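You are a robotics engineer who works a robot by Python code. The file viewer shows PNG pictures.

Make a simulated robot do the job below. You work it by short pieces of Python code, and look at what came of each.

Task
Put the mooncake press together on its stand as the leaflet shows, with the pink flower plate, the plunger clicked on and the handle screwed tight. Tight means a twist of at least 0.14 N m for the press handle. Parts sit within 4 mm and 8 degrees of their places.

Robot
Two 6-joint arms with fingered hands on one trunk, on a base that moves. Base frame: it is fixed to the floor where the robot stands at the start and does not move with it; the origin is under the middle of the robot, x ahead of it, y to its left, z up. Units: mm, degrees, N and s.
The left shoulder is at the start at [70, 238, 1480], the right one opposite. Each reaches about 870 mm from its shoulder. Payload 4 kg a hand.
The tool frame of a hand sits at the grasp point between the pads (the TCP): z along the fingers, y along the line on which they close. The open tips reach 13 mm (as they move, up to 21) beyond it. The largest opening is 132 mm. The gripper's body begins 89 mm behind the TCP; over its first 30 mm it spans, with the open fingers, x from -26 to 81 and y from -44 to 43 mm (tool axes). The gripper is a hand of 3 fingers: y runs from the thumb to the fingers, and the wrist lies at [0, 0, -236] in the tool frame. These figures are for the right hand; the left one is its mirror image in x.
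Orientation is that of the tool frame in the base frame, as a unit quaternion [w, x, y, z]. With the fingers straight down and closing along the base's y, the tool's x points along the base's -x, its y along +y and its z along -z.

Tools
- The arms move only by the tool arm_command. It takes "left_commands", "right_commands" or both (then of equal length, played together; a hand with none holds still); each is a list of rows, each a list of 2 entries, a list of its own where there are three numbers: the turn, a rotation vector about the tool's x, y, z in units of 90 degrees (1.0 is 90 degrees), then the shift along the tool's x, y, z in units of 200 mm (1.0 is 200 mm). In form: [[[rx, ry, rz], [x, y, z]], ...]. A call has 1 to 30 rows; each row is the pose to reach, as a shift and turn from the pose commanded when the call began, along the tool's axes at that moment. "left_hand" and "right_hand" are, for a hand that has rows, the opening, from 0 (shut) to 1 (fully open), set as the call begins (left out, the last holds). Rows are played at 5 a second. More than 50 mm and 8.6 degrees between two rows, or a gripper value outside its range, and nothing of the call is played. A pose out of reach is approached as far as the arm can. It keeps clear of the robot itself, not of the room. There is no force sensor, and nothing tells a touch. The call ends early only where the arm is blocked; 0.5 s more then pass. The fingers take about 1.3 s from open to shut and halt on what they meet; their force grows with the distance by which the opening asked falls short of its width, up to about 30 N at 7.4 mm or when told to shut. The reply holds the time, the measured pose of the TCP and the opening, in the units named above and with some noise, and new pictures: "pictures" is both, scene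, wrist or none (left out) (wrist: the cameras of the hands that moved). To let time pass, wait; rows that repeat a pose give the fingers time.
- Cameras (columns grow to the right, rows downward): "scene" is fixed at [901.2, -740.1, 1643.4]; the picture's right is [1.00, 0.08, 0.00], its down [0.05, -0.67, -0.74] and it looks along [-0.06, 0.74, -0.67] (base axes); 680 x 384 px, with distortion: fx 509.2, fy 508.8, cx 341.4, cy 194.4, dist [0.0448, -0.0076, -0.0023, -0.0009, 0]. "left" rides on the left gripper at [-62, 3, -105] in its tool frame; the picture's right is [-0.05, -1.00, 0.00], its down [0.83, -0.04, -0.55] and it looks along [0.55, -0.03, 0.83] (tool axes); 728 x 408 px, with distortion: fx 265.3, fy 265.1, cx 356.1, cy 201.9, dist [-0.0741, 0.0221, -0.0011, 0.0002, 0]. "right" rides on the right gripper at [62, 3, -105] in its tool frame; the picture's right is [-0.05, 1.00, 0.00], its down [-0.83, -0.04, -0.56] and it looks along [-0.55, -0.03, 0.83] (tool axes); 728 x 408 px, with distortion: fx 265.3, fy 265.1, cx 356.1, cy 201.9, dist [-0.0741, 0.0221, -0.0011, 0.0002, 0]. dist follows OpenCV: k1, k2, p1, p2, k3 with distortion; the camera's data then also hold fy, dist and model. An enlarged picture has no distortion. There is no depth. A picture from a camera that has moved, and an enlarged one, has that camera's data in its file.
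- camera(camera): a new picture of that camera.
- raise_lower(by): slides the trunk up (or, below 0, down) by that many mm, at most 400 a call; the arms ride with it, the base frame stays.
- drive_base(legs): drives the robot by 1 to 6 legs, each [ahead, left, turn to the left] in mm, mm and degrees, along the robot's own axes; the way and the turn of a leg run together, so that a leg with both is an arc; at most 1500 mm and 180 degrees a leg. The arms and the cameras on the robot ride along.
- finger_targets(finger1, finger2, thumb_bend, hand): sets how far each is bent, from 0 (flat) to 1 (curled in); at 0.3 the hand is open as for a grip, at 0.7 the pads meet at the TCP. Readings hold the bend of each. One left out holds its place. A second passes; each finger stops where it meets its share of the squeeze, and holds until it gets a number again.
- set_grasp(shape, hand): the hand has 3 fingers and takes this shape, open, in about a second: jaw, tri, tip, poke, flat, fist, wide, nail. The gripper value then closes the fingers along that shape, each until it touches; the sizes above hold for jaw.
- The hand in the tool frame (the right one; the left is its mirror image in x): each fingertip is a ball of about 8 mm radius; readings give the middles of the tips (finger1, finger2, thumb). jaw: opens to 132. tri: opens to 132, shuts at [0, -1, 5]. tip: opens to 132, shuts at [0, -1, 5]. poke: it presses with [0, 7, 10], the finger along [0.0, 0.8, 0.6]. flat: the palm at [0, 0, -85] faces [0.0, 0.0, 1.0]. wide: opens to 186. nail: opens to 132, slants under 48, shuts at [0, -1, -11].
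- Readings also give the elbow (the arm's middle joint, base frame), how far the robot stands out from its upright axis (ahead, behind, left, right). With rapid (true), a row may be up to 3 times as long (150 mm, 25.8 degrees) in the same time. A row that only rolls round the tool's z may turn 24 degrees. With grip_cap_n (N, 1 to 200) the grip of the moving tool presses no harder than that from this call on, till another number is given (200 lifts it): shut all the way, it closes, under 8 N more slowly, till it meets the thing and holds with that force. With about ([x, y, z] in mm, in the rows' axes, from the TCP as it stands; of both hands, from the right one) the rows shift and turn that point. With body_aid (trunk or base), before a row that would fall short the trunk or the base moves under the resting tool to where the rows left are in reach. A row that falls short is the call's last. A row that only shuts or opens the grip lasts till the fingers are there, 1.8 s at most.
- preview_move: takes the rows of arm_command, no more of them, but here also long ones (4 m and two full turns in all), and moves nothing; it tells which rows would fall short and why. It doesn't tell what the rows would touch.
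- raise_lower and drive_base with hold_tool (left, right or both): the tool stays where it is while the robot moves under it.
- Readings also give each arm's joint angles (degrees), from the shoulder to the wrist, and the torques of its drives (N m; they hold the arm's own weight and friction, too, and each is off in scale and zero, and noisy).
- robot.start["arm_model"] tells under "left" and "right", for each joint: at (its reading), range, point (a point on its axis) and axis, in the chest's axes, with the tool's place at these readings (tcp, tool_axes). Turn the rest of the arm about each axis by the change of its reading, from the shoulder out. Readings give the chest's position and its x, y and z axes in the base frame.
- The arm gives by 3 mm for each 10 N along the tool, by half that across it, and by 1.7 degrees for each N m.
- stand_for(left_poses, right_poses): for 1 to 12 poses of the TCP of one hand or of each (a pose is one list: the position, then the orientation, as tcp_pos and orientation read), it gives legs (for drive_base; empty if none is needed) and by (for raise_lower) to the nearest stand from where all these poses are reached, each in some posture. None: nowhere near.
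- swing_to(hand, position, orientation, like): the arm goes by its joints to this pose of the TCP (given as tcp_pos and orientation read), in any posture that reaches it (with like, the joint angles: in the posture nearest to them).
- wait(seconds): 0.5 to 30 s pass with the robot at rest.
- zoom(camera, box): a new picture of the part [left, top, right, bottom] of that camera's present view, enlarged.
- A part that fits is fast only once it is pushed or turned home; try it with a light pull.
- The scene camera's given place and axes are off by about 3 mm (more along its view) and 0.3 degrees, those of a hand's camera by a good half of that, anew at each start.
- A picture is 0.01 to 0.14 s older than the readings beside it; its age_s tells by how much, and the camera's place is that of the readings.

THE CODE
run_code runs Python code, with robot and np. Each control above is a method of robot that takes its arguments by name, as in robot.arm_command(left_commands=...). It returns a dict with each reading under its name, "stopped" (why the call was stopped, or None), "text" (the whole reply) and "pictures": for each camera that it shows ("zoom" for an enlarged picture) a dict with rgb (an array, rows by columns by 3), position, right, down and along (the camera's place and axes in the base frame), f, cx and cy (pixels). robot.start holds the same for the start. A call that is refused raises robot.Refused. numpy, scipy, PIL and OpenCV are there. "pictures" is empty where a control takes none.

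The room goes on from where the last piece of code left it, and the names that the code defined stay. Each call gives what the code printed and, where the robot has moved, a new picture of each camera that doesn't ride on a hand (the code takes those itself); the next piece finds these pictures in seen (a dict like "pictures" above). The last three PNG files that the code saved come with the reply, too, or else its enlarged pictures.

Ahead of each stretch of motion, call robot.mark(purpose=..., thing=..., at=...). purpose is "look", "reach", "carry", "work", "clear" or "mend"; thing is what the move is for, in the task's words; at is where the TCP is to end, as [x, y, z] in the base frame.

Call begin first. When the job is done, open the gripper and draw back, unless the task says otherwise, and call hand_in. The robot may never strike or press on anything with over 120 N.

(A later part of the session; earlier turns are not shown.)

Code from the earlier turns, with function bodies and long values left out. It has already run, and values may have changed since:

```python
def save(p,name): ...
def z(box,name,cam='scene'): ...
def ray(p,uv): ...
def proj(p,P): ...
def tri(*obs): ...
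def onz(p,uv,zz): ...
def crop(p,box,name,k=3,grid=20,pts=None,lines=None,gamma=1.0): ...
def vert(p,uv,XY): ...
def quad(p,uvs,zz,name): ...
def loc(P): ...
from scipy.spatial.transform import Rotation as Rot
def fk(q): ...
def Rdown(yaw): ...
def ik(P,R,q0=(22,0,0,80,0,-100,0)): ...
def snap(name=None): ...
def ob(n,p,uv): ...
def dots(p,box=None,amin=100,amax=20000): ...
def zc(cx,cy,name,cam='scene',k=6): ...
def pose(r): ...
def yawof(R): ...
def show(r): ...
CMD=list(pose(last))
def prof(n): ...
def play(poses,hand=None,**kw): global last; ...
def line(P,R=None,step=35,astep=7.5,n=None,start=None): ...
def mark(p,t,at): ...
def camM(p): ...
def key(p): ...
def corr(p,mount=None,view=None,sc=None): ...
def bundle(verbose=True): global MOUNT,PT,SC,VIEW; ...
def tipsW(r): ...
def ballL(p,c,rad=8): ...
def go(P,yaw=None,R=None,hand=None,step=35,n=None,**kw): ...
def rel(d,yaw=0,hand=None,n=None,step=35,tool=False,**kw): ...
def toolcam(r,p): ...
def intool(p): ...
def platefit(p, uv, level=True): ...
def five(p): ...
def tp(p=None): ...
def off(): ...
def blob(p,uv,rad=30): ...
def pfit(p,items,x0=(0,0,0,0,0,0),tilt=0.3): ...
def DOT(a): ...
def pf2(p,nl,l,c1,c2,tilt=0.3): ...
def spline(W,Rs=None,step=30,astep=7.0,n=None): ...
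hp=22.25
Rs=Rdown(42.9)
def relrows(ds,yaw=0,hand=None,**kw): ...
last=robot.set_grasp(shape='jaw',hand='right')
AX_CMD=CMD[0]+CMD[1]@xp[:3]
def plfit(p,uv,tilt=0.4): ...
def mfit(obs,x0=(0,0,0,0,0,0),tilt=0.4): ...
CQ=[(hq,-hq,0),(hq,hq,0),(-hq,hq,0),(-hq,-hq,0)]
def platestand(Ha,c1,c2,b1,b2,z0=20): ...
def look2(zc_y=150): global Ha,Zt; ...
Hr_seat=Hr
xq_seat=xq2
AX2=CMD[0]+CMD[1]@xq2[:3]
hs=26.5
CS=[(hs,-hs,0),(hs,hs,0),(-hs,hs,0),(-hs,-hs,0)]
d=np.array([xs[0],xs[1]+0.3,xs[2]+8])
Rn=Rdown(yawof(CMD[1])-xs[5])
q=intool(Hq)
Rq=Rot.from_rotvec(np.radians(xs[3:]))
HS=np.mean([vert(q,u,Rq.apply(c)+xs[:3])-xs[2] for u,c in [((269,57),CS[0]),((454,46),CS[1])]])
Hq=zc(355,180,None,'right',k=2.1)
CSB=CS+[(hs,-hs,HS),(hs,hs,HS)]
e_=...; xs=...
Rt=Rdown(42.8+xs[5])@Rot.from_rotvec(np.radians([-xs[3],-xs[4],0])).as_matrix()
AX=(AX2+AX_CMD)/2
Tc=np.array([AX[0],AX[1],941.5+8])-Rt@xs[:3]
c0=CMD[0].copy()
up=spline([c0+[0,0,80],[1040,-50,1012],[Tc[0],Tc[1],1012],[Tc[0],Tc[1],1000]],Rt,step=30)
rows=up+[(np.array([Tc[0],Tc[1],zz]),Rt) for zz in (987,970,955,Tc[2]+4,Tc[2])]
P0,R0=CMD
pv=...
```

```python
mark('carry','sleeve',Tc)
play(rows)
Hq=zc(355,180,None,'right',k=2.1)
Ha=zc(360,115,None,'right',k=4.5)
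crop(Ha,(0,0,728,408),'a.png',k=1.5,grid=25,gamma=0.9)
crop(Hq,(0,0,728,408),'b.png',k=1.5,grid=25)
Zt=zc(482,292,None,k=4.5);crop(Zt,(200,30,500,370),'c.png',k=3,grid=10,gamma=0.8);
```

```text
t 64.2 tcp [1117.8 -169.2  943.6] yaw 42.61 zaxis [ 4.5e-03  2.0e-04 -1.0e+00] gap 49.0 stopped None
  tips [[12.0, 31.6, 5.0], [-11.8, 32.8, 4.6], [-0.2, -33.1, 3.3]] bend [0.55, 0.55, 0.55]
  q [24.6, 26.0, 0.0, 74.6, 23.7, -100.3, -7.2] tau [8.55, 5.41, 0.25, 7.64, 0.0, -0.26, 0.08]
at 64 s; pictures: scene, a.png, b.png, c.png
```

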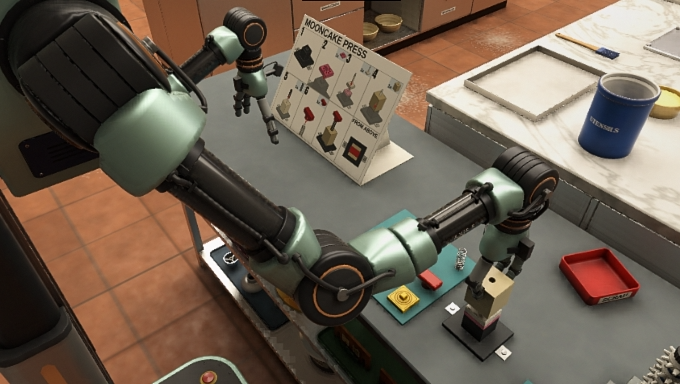

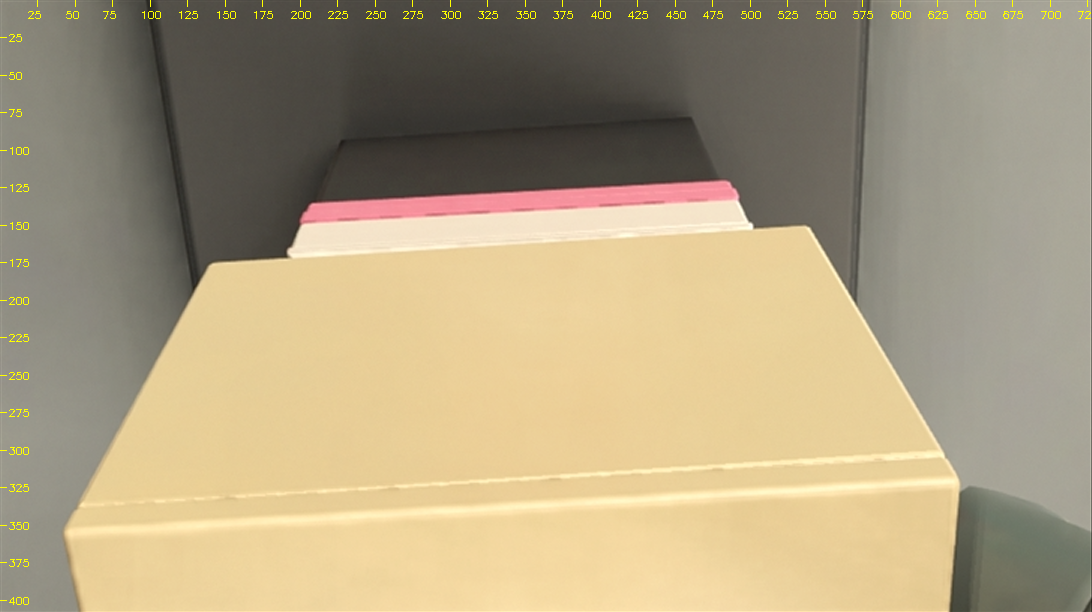

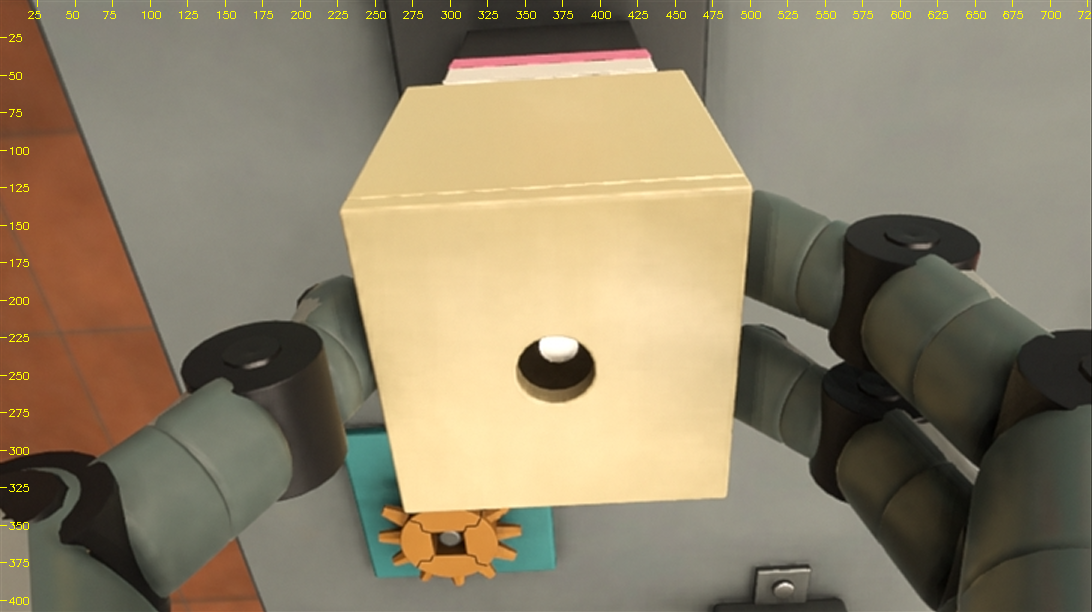

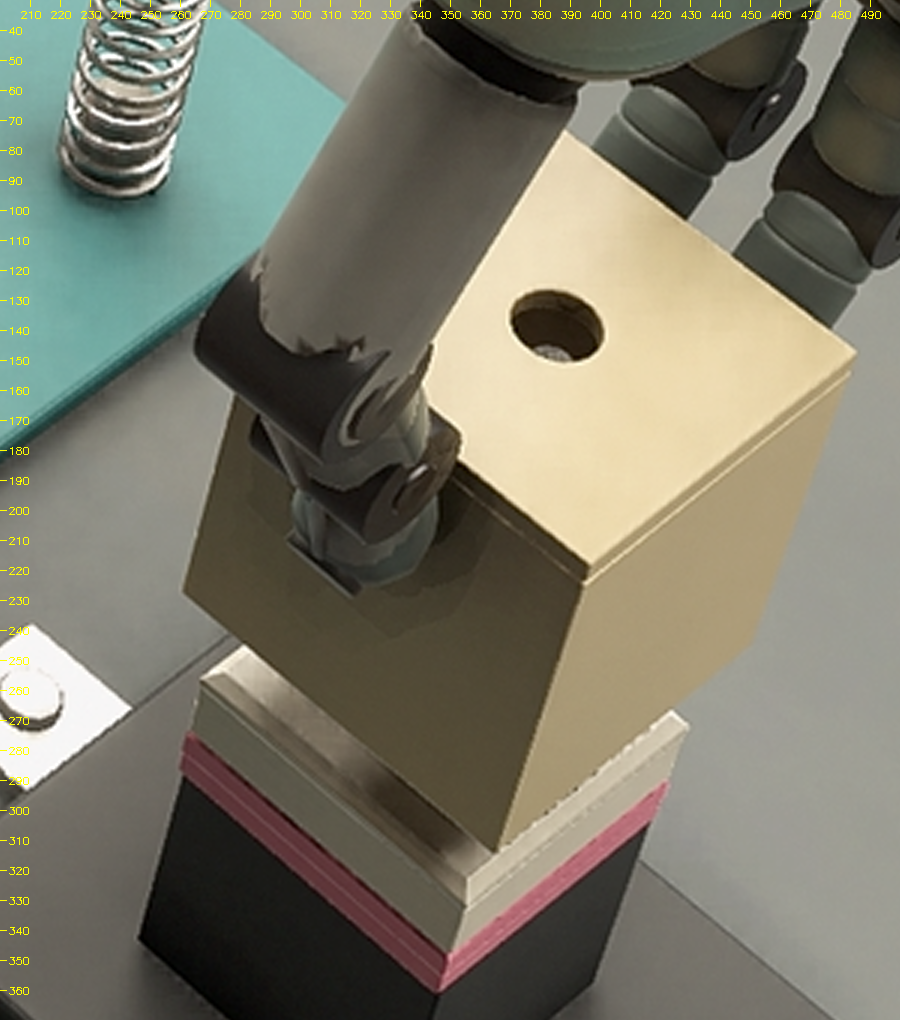

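```python
Hh=zc(360,205,None,'right',k=6);crop(Hh,(250,100,480,330),'a.png',k=4,grid=10)
xq3,e_=mfit([(Ha,[(CQ[0],(190.5,168.5),1),(CQ[1],(502,151),1),((hp,-hp,59.2),(227,93),1.5),((hp,hp,59.2),(461,78),1.5)]),(Hq,[((0,0,-72.8),(372,232.3),1)])],x0=(0,0,73,0,0,0),tilt=1);print('plunger',xq3,e_)
R3=Rot.from_rotvec(np.radians(xq3[3:]));Rq=Rot.from_rotvec(np.radians(xs[3:]))
print('rod top',xq3[:3]+R3.apply([0,0,-72.8]),'hole',xs[:3],'rim',xs[:3]+Rq.apply([0,0,HS]))
q=corr(Zt);z1=848.5+8.3+11.1;dz=xq3[2]-xs[2]-HS
A=[onz(q,u,z1) for u in [(267,256),(355,331.5),(429.5,272.5)]];B=[onz(q,u,z1+dz) for u in [(261,227),(365.5,314),(449.5,245)]]
print('scene rim - plunger',Rs.T@((B[0]+B[2])/2-(A[0]+A[2])/2),[np.degrees(np.arctan2(*(X[1]-X[0])[1::-1])) for X in (A,B)],[np.degrees(np.arctan2(*(X[2]-X[1])[1::-1])) for X in (A,B)])
```

```text
plunger [-0.67  0.33 72.33  0.23  0.27 -0.11] 0.6
rod top [-1.01277899  0.6225652  -0.46860513] hole [-0.61  0.03 -7.28] rim [-0.44857434 -0.26284953 54.75017663]
scene rim - plunger [  1.08019961   0.47834396 -17.57892205] [np.float64(-47.26033208753616), np.float64(-46.550758725028956)] [np.float64(42.07078574831211), np.float64(42.99882736223569)]
at 64 s; pictures: a.png
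```

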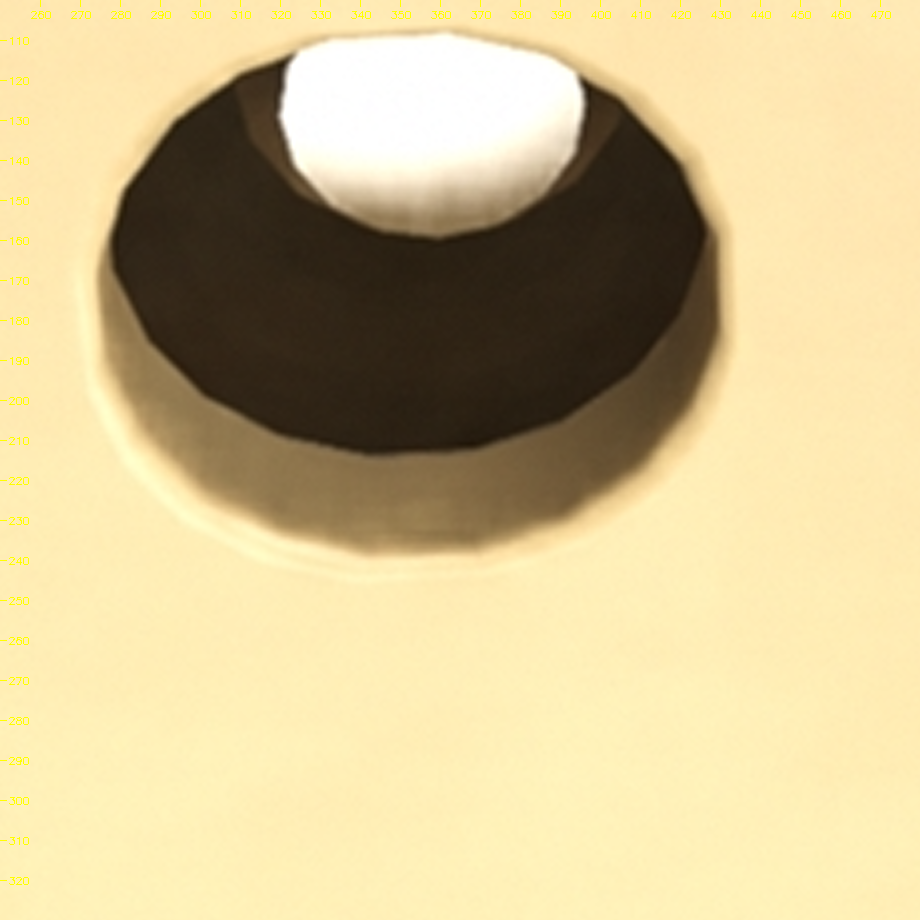

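```python
mark('carry','sleeve',tp()[0]+[0,0,-23])
Rn=Rot.from_euler('z',-0.3,degrees=True).as_matrix()@CMD[1]
dxy=CMD[1]@np.array([-0.5,0.4,0]);dxy[2]=0
play([(CMD[0]+dxy+[0,0,-dz],Rn) for dz in (2,6,11,15,19,23)])
def look3():
    global Hq,Zt,Ha
    Hq=zc(355,170,None,'right',k=2.0)
    Ha=zc(360,115,None,'right',k=4.5)
    crop(Hq,(0,0,728,408),'a.png',k=1.5,grid=25)
    Zt=zc(482,298,None,k=4.5);crop(Zt,(200,30,500,370),'c.png',k=3,grid=10,gamma=0.8)
look3()
```

```text
t 65.8 tcp [1118.7 -166.7  920. ] yaw 41.99 zaxis [ 1.8e-03 -8.0e-04 -1.0e+00] gap 49.0 stopped None
  tips [[12.0, 31.6, 5.0], [-11.8, 32.8, 4.6], [-0.2, -33.1, 3.3]] bend [0.55, 0.55, 0.55]
  q [24.7, 24.7, 0.0, 70.8, 22.4, -96.8, -7.9] tau [8.76, 4.92, 0.11, 7.22, 0.06, -0.03, 0.02]
at 66 s; pictures: scene, a.png, c.png
```

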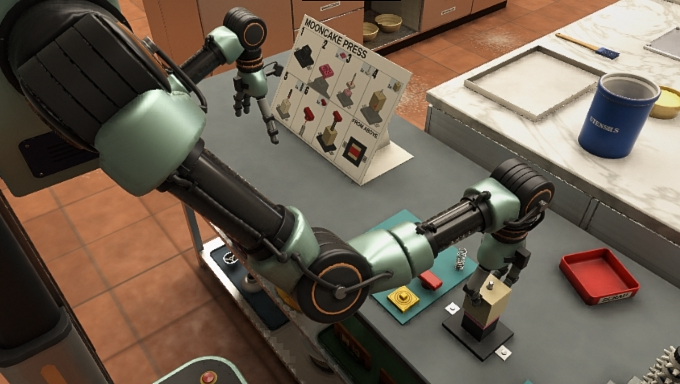

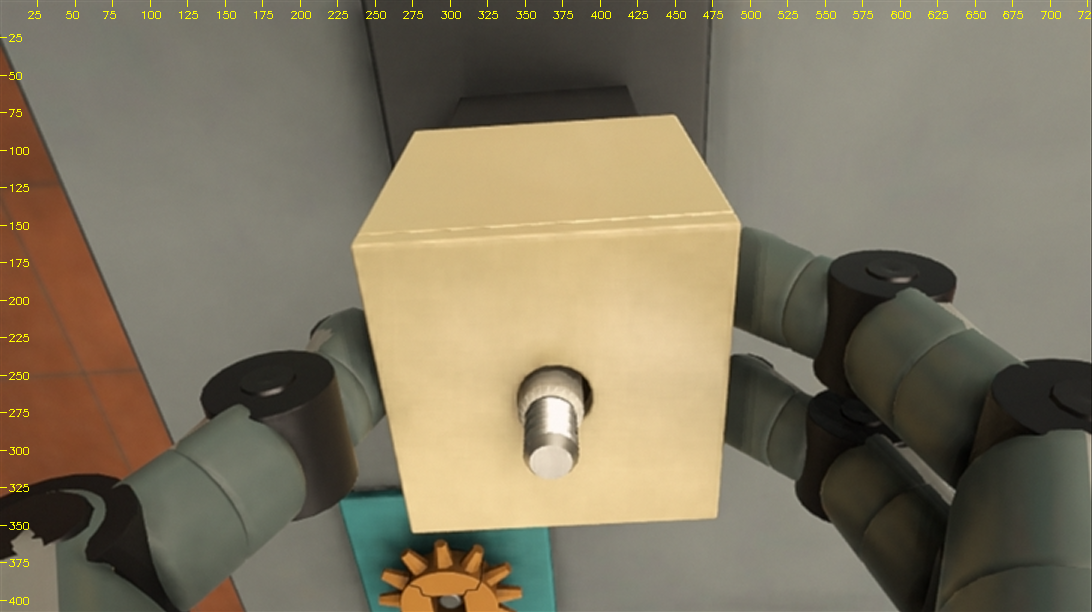

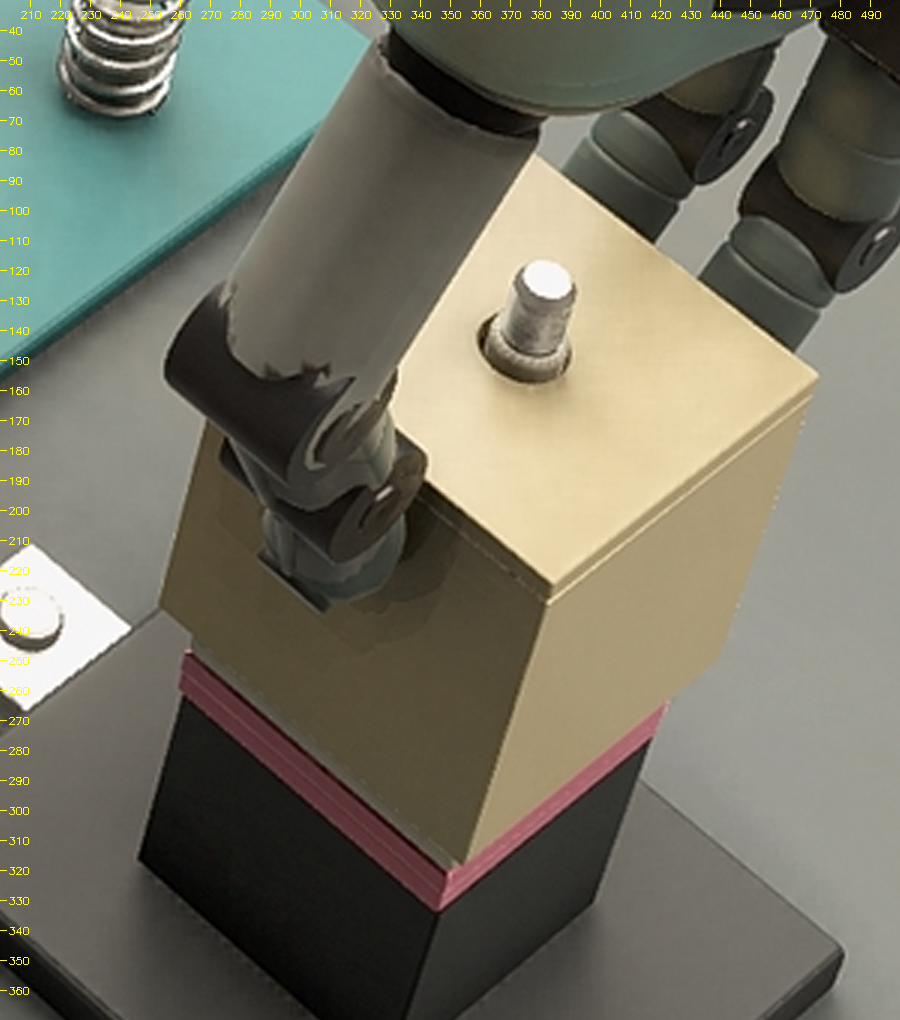

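```python
mark('carry','sleeve',tp()[0]+[0,0,-51])
dxy=CMD[1]@np.array([0,-0.4,0]);dxy[2]=0
Rn=Rot.from_euler('z',0.3,degrees=True).as_matrix()@CMD[1]
play([(CMD[0]+dxy+[0,0,-dz],Rn) for dz in (3,8,15,23,31,39,45,49,51.5)])
look3()
```

```text
t 67.9 tcp [1119.  -168.2  869.4] yaw 41.99 zaxis [ 1.8e-03 -8.0e-04 -1.0e+00] gap 49.0 stopped None
  tips [[12.0, 31.6, 5.0], [-11.8, 32.8, 4.6], [-0.2, -33.1, 3.3]] bend [0.55, 0.55, 0.55]
  q [25.1, 22.4, 0.0, 61.6, 20.1, -88.3, -10.4] tau [8.16, 5.15, -0.09, 7.84, 0.12, -0.1, 0.08]
at 68 s; pictures: scene, a.png, c.png
```

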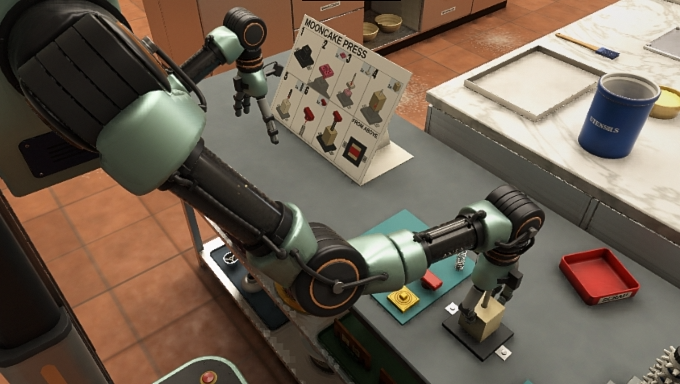

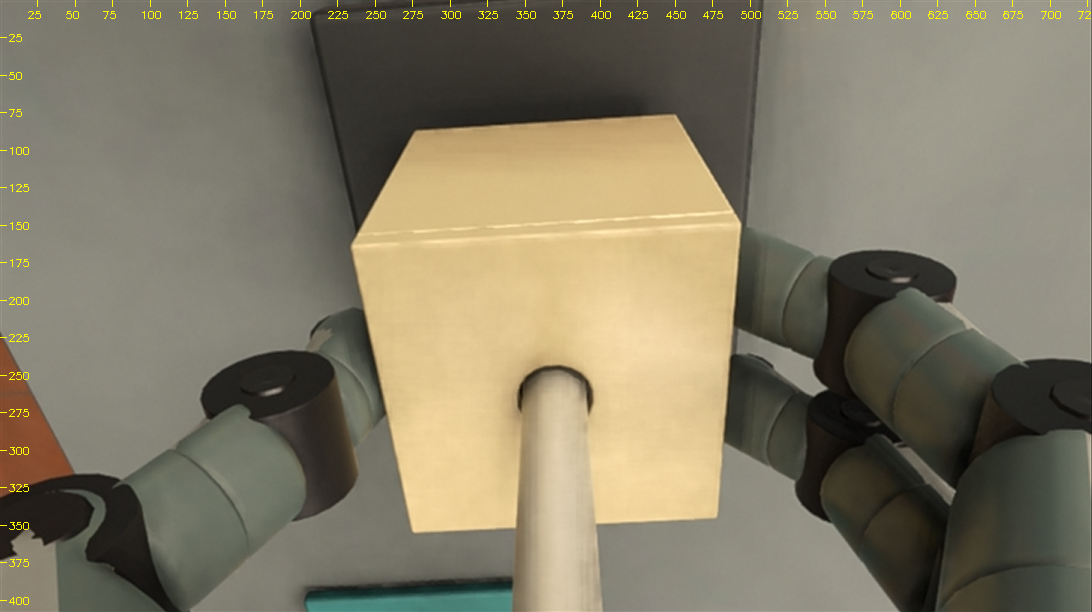

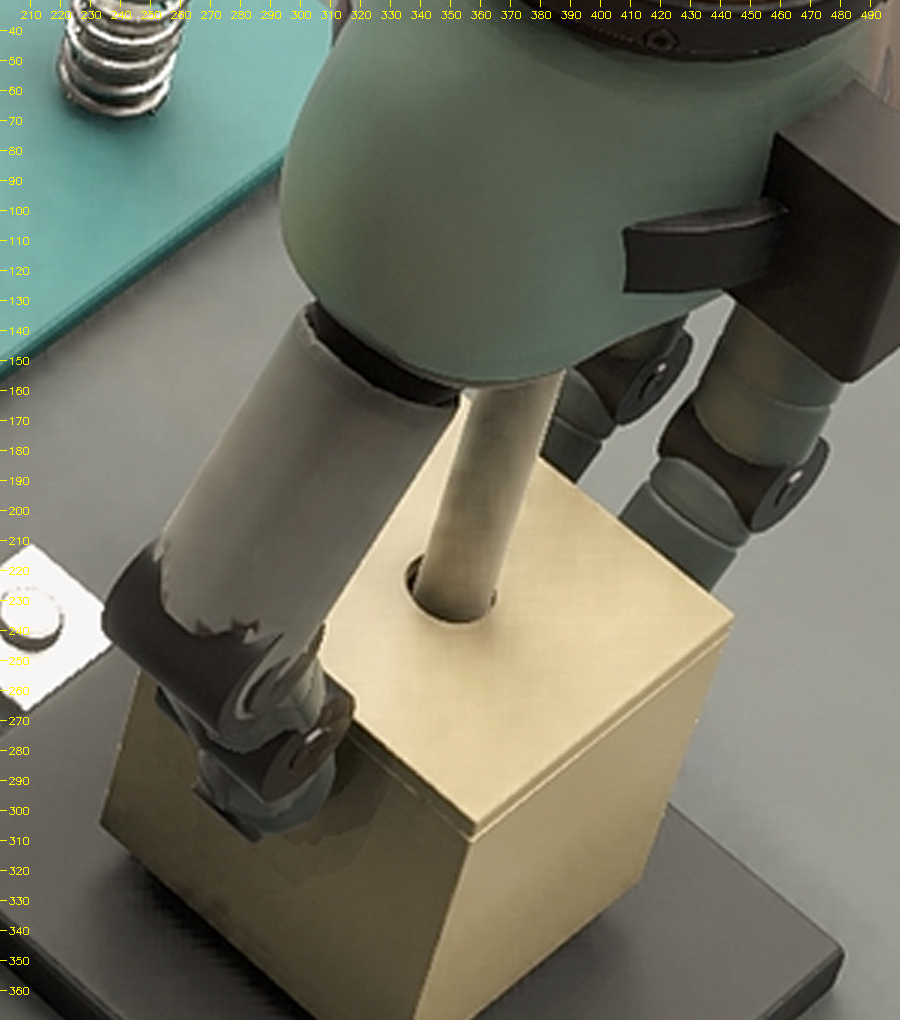

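```python
mark('carry','sleeve',tp()[0]+[0,0,-2])
play([(CMD[0]+[0,0,-dz],CMD[1]) for dz in (1.5,3)])
look3()
Hr=zc(355,335,'b.png','right',k=4)
```

```text
t 68.5 tcp [1118.5 -168.4  868.5] yaw 42.10 zaxis [ 0.0071  0.0012 -1.    ] gap 49.0 stopped None
  tips [[12.0, 31.6, 5.0], [-11.8, 32.8, 4.6], [-0.2, -33.1, 3.3]] bend [0.55, 0.55, 0.55]
  q [25.0, 22.5, 0.0, 61.3, 20.1, -87.8, -10.5] tau [7.18, 3.7, -0.07, 5.7, 0.16, -0.12, -0.04]
at 69 s; pictures: scene, a.png, c.png, b.png
```

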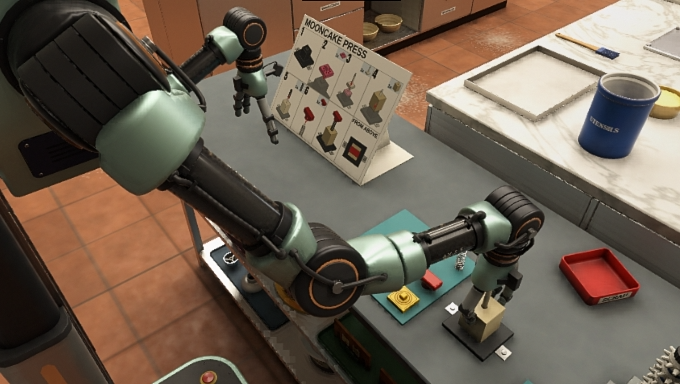

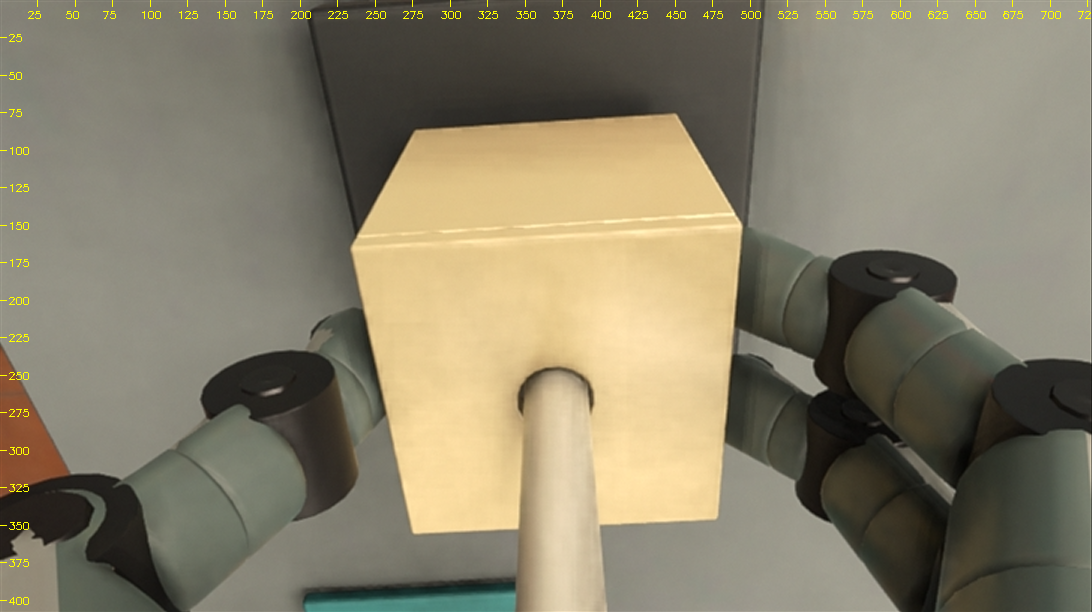

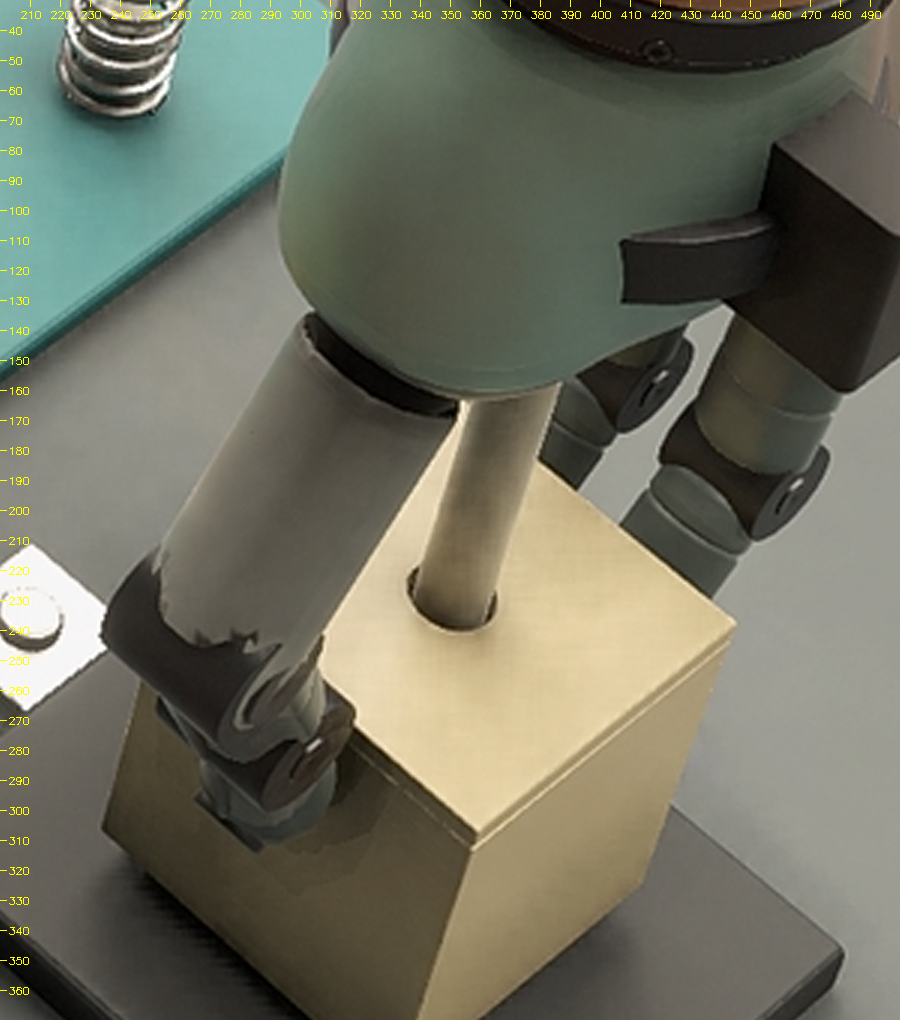

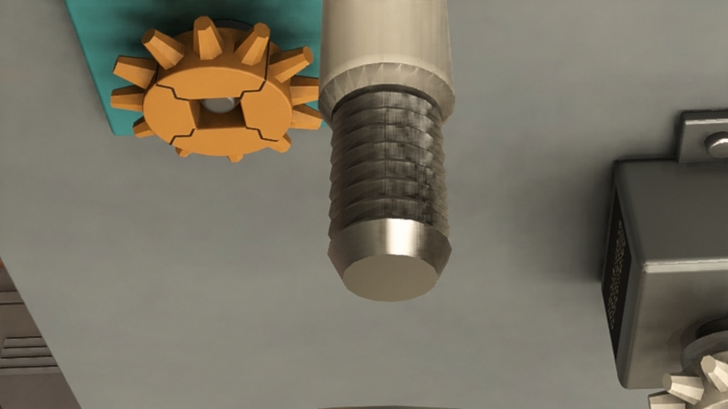

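```python
print('rod top z in tool',vert(intool(Hr),(390,277),(-0.6,0.3)))
SPc=PT['springtop'];print(SPc)
mark('clear','sleeve',tp()[0])
play([(CMD[0]+[0,0,1.5],CMD[1])]*3,hand=70/132)
AXS=CMD[0]+CMD[1]@xs[:3];print('sleeve top cmd',AXS)
T=np.array([SPc[0],SPc[1],884]);o=np.array([-1.5,0,0.5])
mark('reach','spring',T)
c0=CMD[0].copy();Rg=Rdown(42.8)
play(spline([c0+Rg@[4,0,-34],c0+Rg@[62,4,-36],T-o+[-5,-20,18],T-o],Rg,step=28))
v=snap('v.png')
Hq=zc(358,150,None,'right',k=4)
crop(Hq,(0,0,728,408),'a.png',k=1.5,grid=25)
Zt=zc(482,305,'b.png',k=4.5)
```

```text
rod top z in tool -74.50156013882165
[1097.98831444  -23.3138759   857.23304015]
t 69.6 tcp [1118.  -168.7  867.7] yaw 42.10 zaxis [ 0.0037 -0.0016 -1.    ] gap 67.7 stopped None
  tips [[12.4, 42.0, 5.5], [-11.6, 41.8, 5.2], [0.2, -43.0, 4.1]] bend [0.5, 0.49, 0.49]
  q [24.9, 22.4, 0.0, 61.5, 20.1, -88.0, -10.4] tau [8.69, 5.15, 0.11, 7.29, 0.07, -0.18, 0.03]
sleeve top cmd [1121.04344994 -169.15203156  873.5       ]
t 72.2 tcp [1097.1  -23.   881.8] yaw 42.72 zaxis [ 1.8e-03 -8.0e-04 -1.0e+00] gap 68.8 stopped None
  tips [[11.9, 42.5, 4.4], [-11.6, 41.8, 5.2], [-0.2, -44.0, 3.2]] bend [0.49, 0.49, 0.49]
  q [41.0, 6.9, 0.0, 43.7, 5.1, -84.8, -5.4] tau [12.05, 1.95, 0.23, 7.51, 0.11, 0.02, 0.0]
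at 72 s; pictures: scene, v.png, a.png, b.png
```

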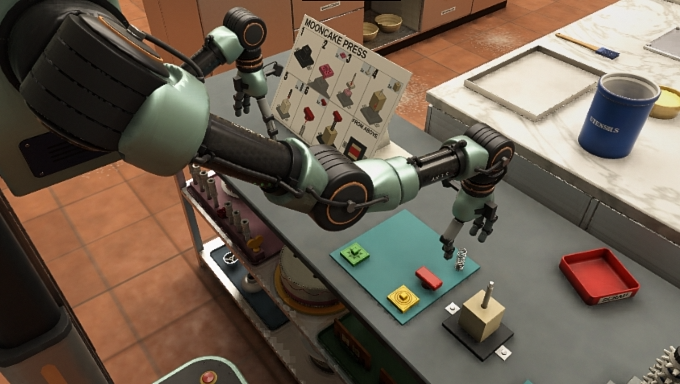

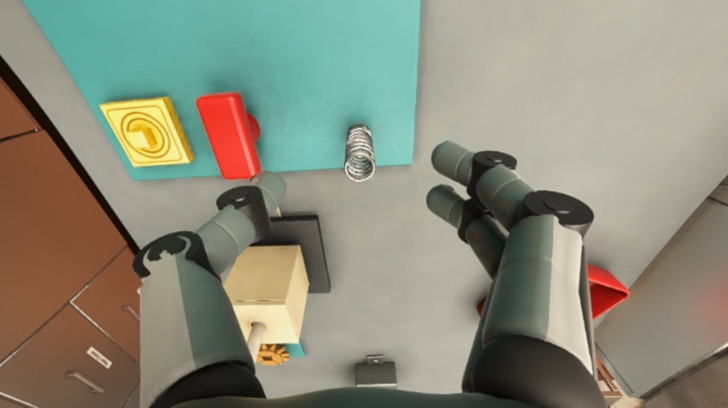

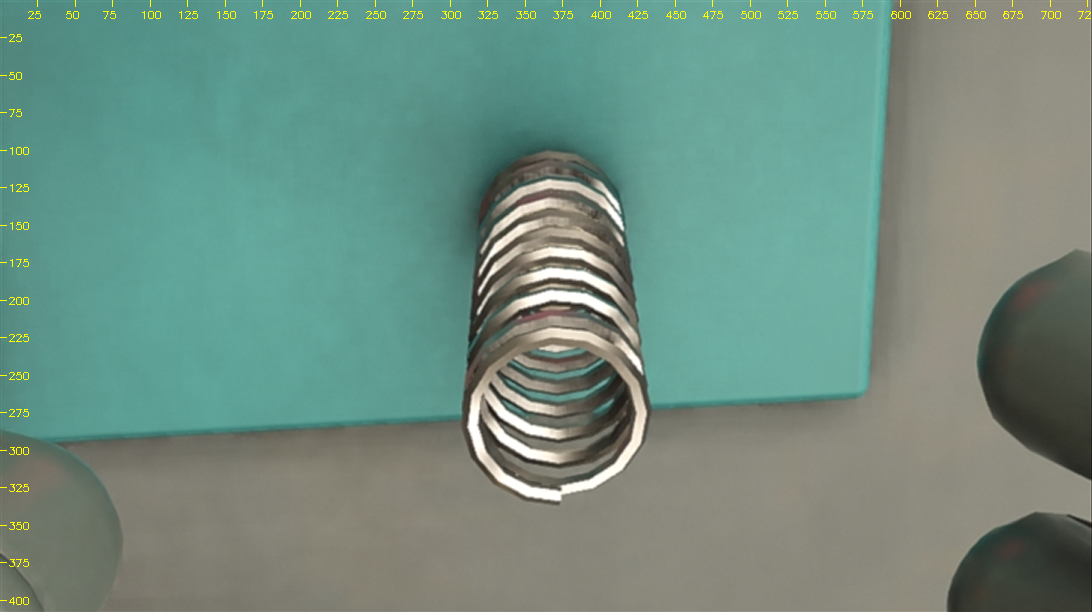

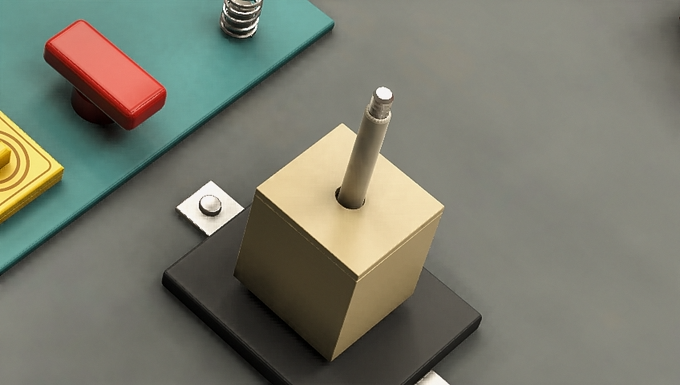

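```python
P,R=tp();zt=P[2]-856.6;q=intool(Hq)
top=onz(q,(371,273.5),zt);print('top',top,'OD',np.linalg.norm(onz(q,(308,276),zt)-onz(q,(434,271),zt)))
botm=onz(q,(367,148),zt+50.5);print('bottom',botm,'OD',np.linalg.norm(onz(q,(319,150),zt+50.5)-onz(q,(415,146),zt+50.5)))
d=np.array([top[0],top[1]-1.5,zt+10])
mark('reach','spring',P+R@d)
relrows([[d[0],d[1],dz] for dz in (5,13,22,d[2]-4,d[2])],hand=30/132)
Hq=zc(358,185,None,'right',k=3.2)
crop(Hq,(0,0,728,408),'a.png',k=1.5,grid=25)
Zt=zc(460,248,'b.png')
```

```text
top [-0.07383133  1.33349674 25.27241073] OD 17.47377942857627
bottom [4.67482933e-02 1.22589811e+00 7.57724107e+01] OD 17.185734485865794
t 73.7 tcp [1097.1  -23.8  848.1] yaw 42.72 zaxis [ 1.8e-03 -8.0e-04 -1.0e+00] gap 31.2 stopped None
  tips [[11.9, 23.8, 3.9], [-11.7, 22.8, 3.8], [0.0, -20.8, 2.9]] bend [0.62, 0.62, 0.61]
  q [44.5, 6.6, 0.0, 30.9, 4.7, -75.5, -6.2] tau [11.43, 0.72, 0.49, 7.4, 0.08, -0.23, 0.04]
at 74 s; pictures: scene, a.png, b.png
```

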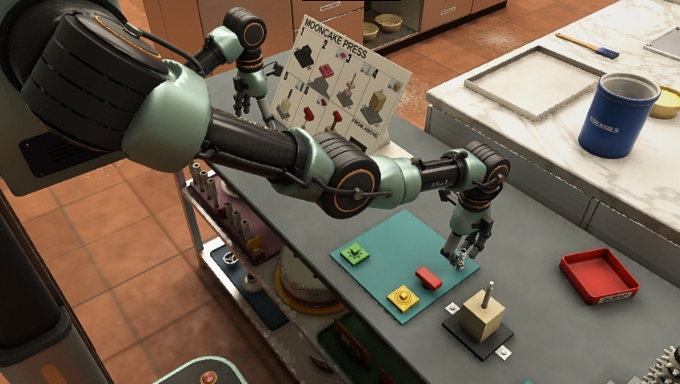

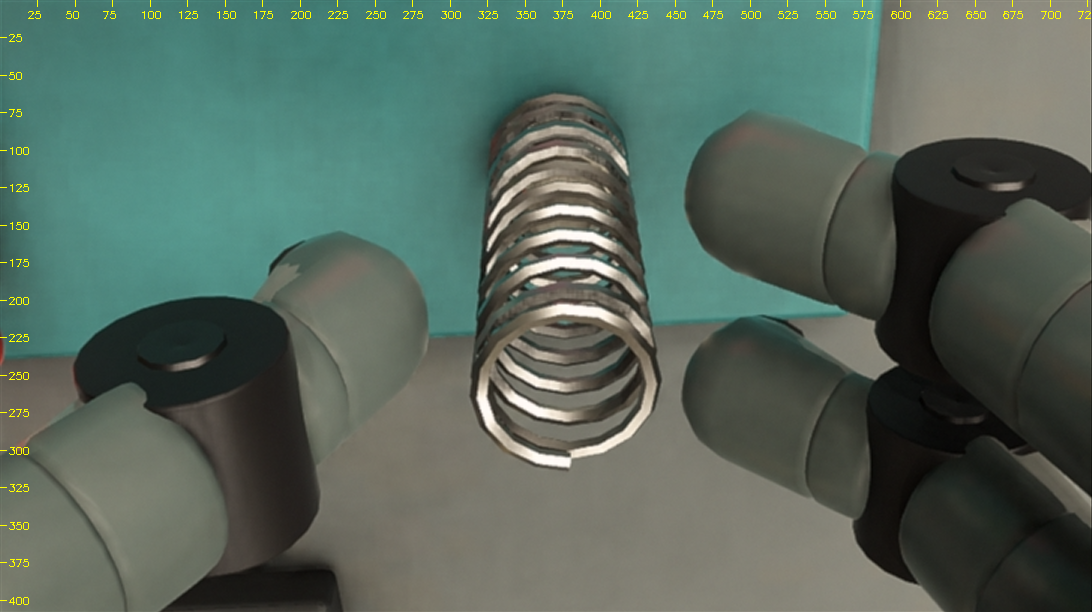

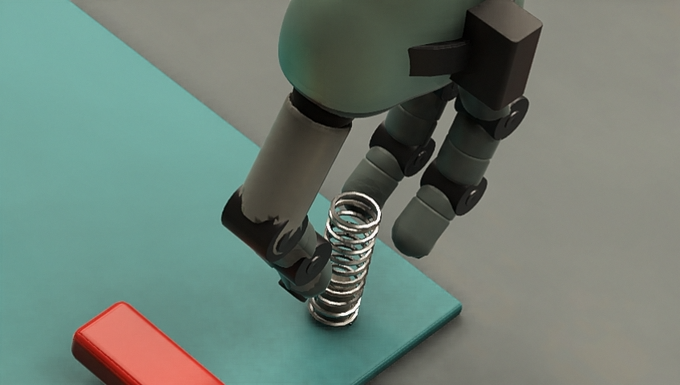

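```python
q=intool(Hq)
wid=np.linalg.norm(onz(q,(313.5,258),-10)-onz(q,(440.5,253),-10));o_=q['position'][2];zt=o_+(-10-o_)*17.47/wid
print(zt,onz(q,(377,255),zt),onz(q,(371,108),zt+50.5))
mark('reach','spring',tp()[0])
play([tuple(CMD)],hand=0.0,grip_cap_n=8)
Hq=zc(358,185,None,'right',k=3.2)
crop(Hq,(0,0,728,408),'a.png',k=1.5,grid=25)
Zt=zc(460,248,'b.png')
```

```text
-10.269232720085341 [  1.02925772   1.97500125 -10.26923272] [ 0.9109873   1.81881776 40.23076728]
t 75.2 tcp [1097.   -23.6  848.1] yaw 42.72 zaxis [ 1.8e-03 -8.0e-04 -1.0e+00] gap 10.8 stopped None
  tips [[12.4, 12.0, 5.6], [-11.9, 12.9, 5.4], [0.3, -12.0, 3.1]] bend [0.67, 0.67, 0.67]
  q [44.5, 6.5, 0.0, 31.0, 4.7, -75.5, -6.2] tau [11.58, 1.17, 0.1, 7.2, 0.05, -0.15, 0.05]
at 75 s; pictures: scene, a.png, b.png
```

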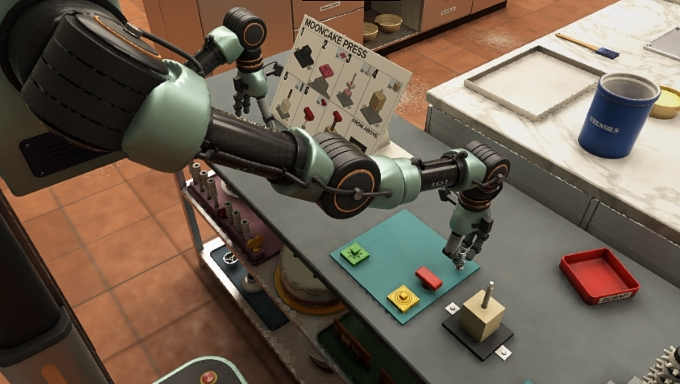

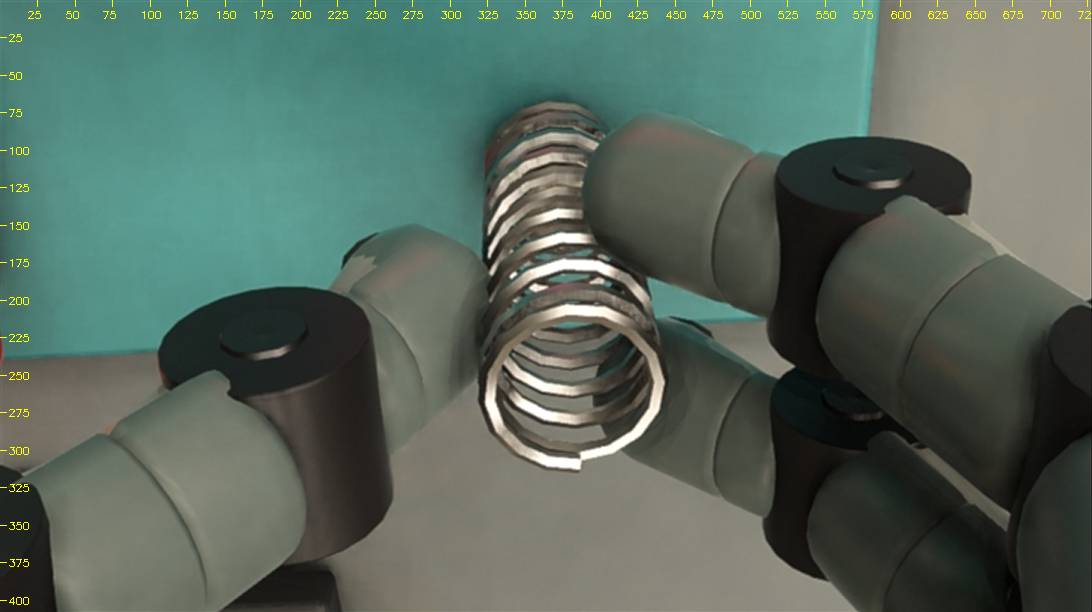

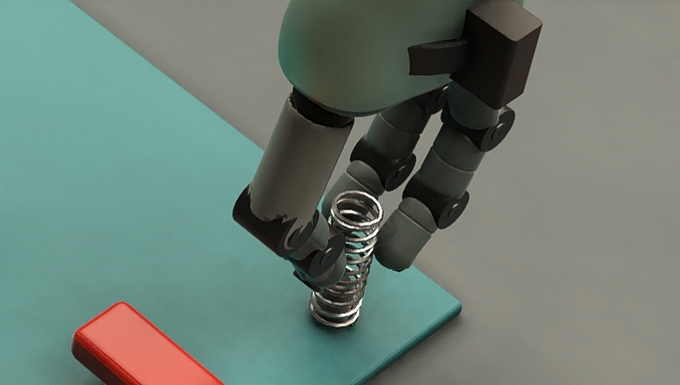

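```python
mark('carry','spring',tp()[0]+[0,0,34])
play([(CMD[0]+[0,0,d],CMD[1]) for d in (3,9,17,26,34)])
Hq=zc(358,185,None,'right',k=3.2)
crop(Hq,(0,0,728,408),'a.png',k=1.5,grid=25)
Zt=zc(460,243,'b.png')
```

```text
t 76.6 tcp [1097.6  -24.2  884.7] yaw 42.72 zaxis [ 1.8e-03 -8.0e-04 -1.0e+00] gap 10.1 stopped None
  tips [[12.4, 12.0, 5.6], [-11.9, 12.9, 5.4], [0.3, -12.0, 3.1]] bend [0.67, 0.67, 0.67]
  q [40.8, 7.0, 0.0, 44.1, 5.2, -85.0, -5.4] tau [11.37, 1.34, 0.45, 7.12, 0.11, -0.12, 0.01]
at 77 s; pictures: scene, a.png, b.png
```

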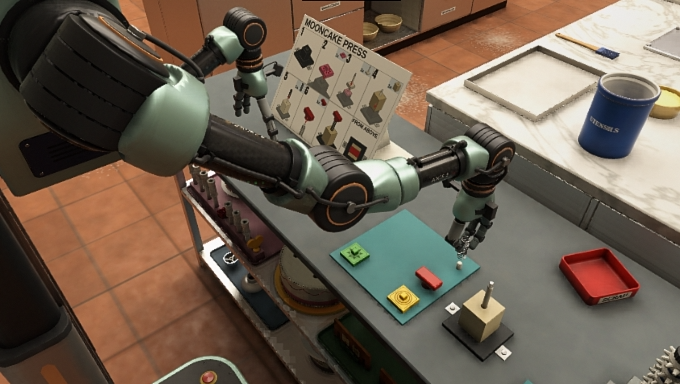

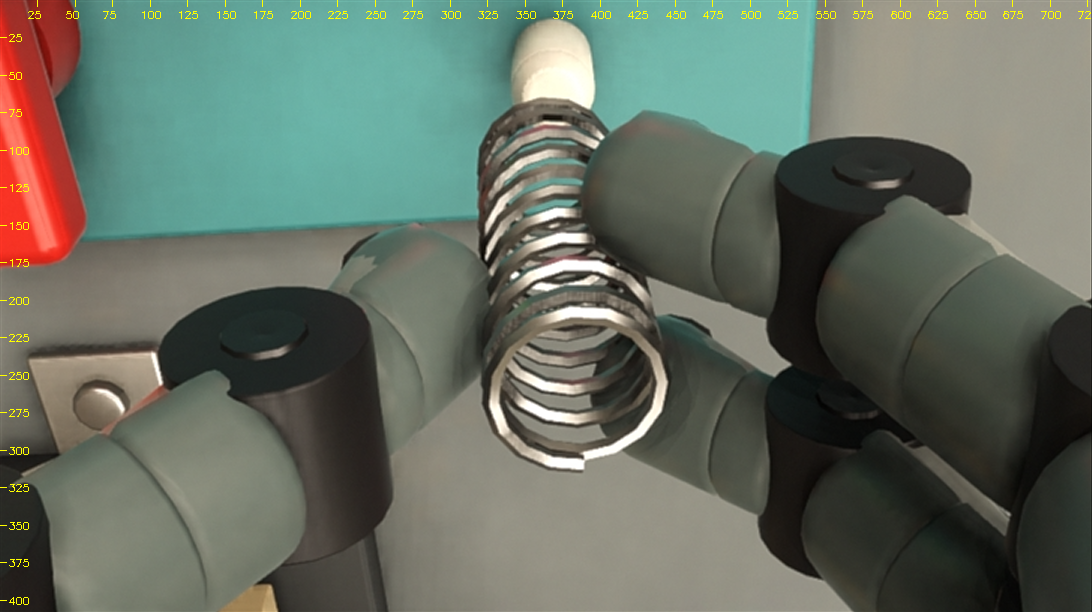

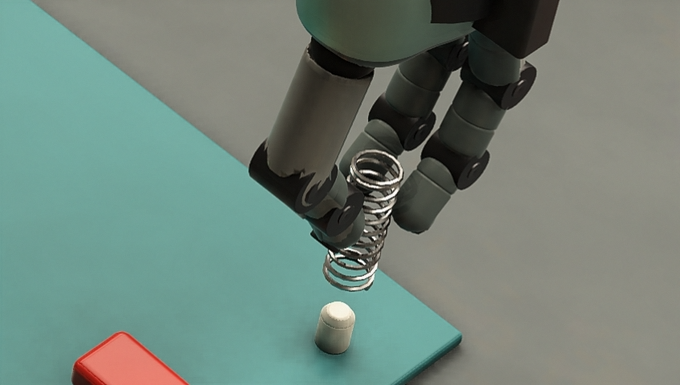

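```python
q=intool(Hq)
sT=onz(q,(383,256.5),-10.3);sB=onz(q,(365,111.5),40.2);print(sT,sB)
ax=(sB-sT)/np.linalg.norm(sB-sT);rv=np.cross([0,0,1.],ax);print('tilt',np.degrees(rv))
Rt=Rdown(42.8)@Rot.from_rotvec(-rv).as_matrix()
Tc=np.array([1120.6,-168.9,941.5+8])-Rt@sB;print(Tc)
c0=CMD[0].copy()
mark('carry','spring',Tc)
rows=spline([c0+[0,-5,85],Tc+[-5,45,16],Tc+[0,0,12],Tc],Rt,step=28)
for P_,R_ in rows: print(P_.round(0),round(np.linalg.norm(P_[:2]-Tc[:2])),end='; ')
play(rows)
Hq=zc(358,165,None,'right',k=3.2)
crop(Hq,(0,0,728,408),'a.png',k=1.5,grid=25)
Zt=zc(492,275,None);crop(Zt,(230,40,450,350),'b.png',k=3.5,grid=10);
```

```text
[  0.76001507   2.78981464 -10.3       ] [ 0.27611105  0.65875781 40.2       ]
tilt [ 2.41557229 -0.54850961  0.        ]
[1119.32286931 -170.98309301  989.63203035]
[1099.  -25.  896.] 148; [1100.  -28.  918.] 144; [1101.  -36.  944.] 136; [1103.  -50.  967.] 122; [1106.  -70.  983.] 101; [1110.  -95.  993.] 77; [1113. -121. 1001.] 51; [1117. -147. 1004.] 24; [1119. -166.  999.] 5; [1119. -171.  990.] 0; t 79.1 tcp [1118.  -169.4  989.5] yaw 42.55 zaxis [ 0.0173  0.0295 -0.9994] gap 10.1 stopped None
  tips [[12.4, 12.0, 5.6], [-11.8, 12.0, 3.4], [0.3, -12.0, 3.1]] bend [0.68, 0.68, 0.67]
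  q [24.7, 29.4, 0.0, 81.5, 28.7, -105.4, -4.6] tau [8.5, 5.91, -0.14, 7.04, -0.02, -0.02, -0.02]
at 79 s; pictures: scene, a.png, b.png
```

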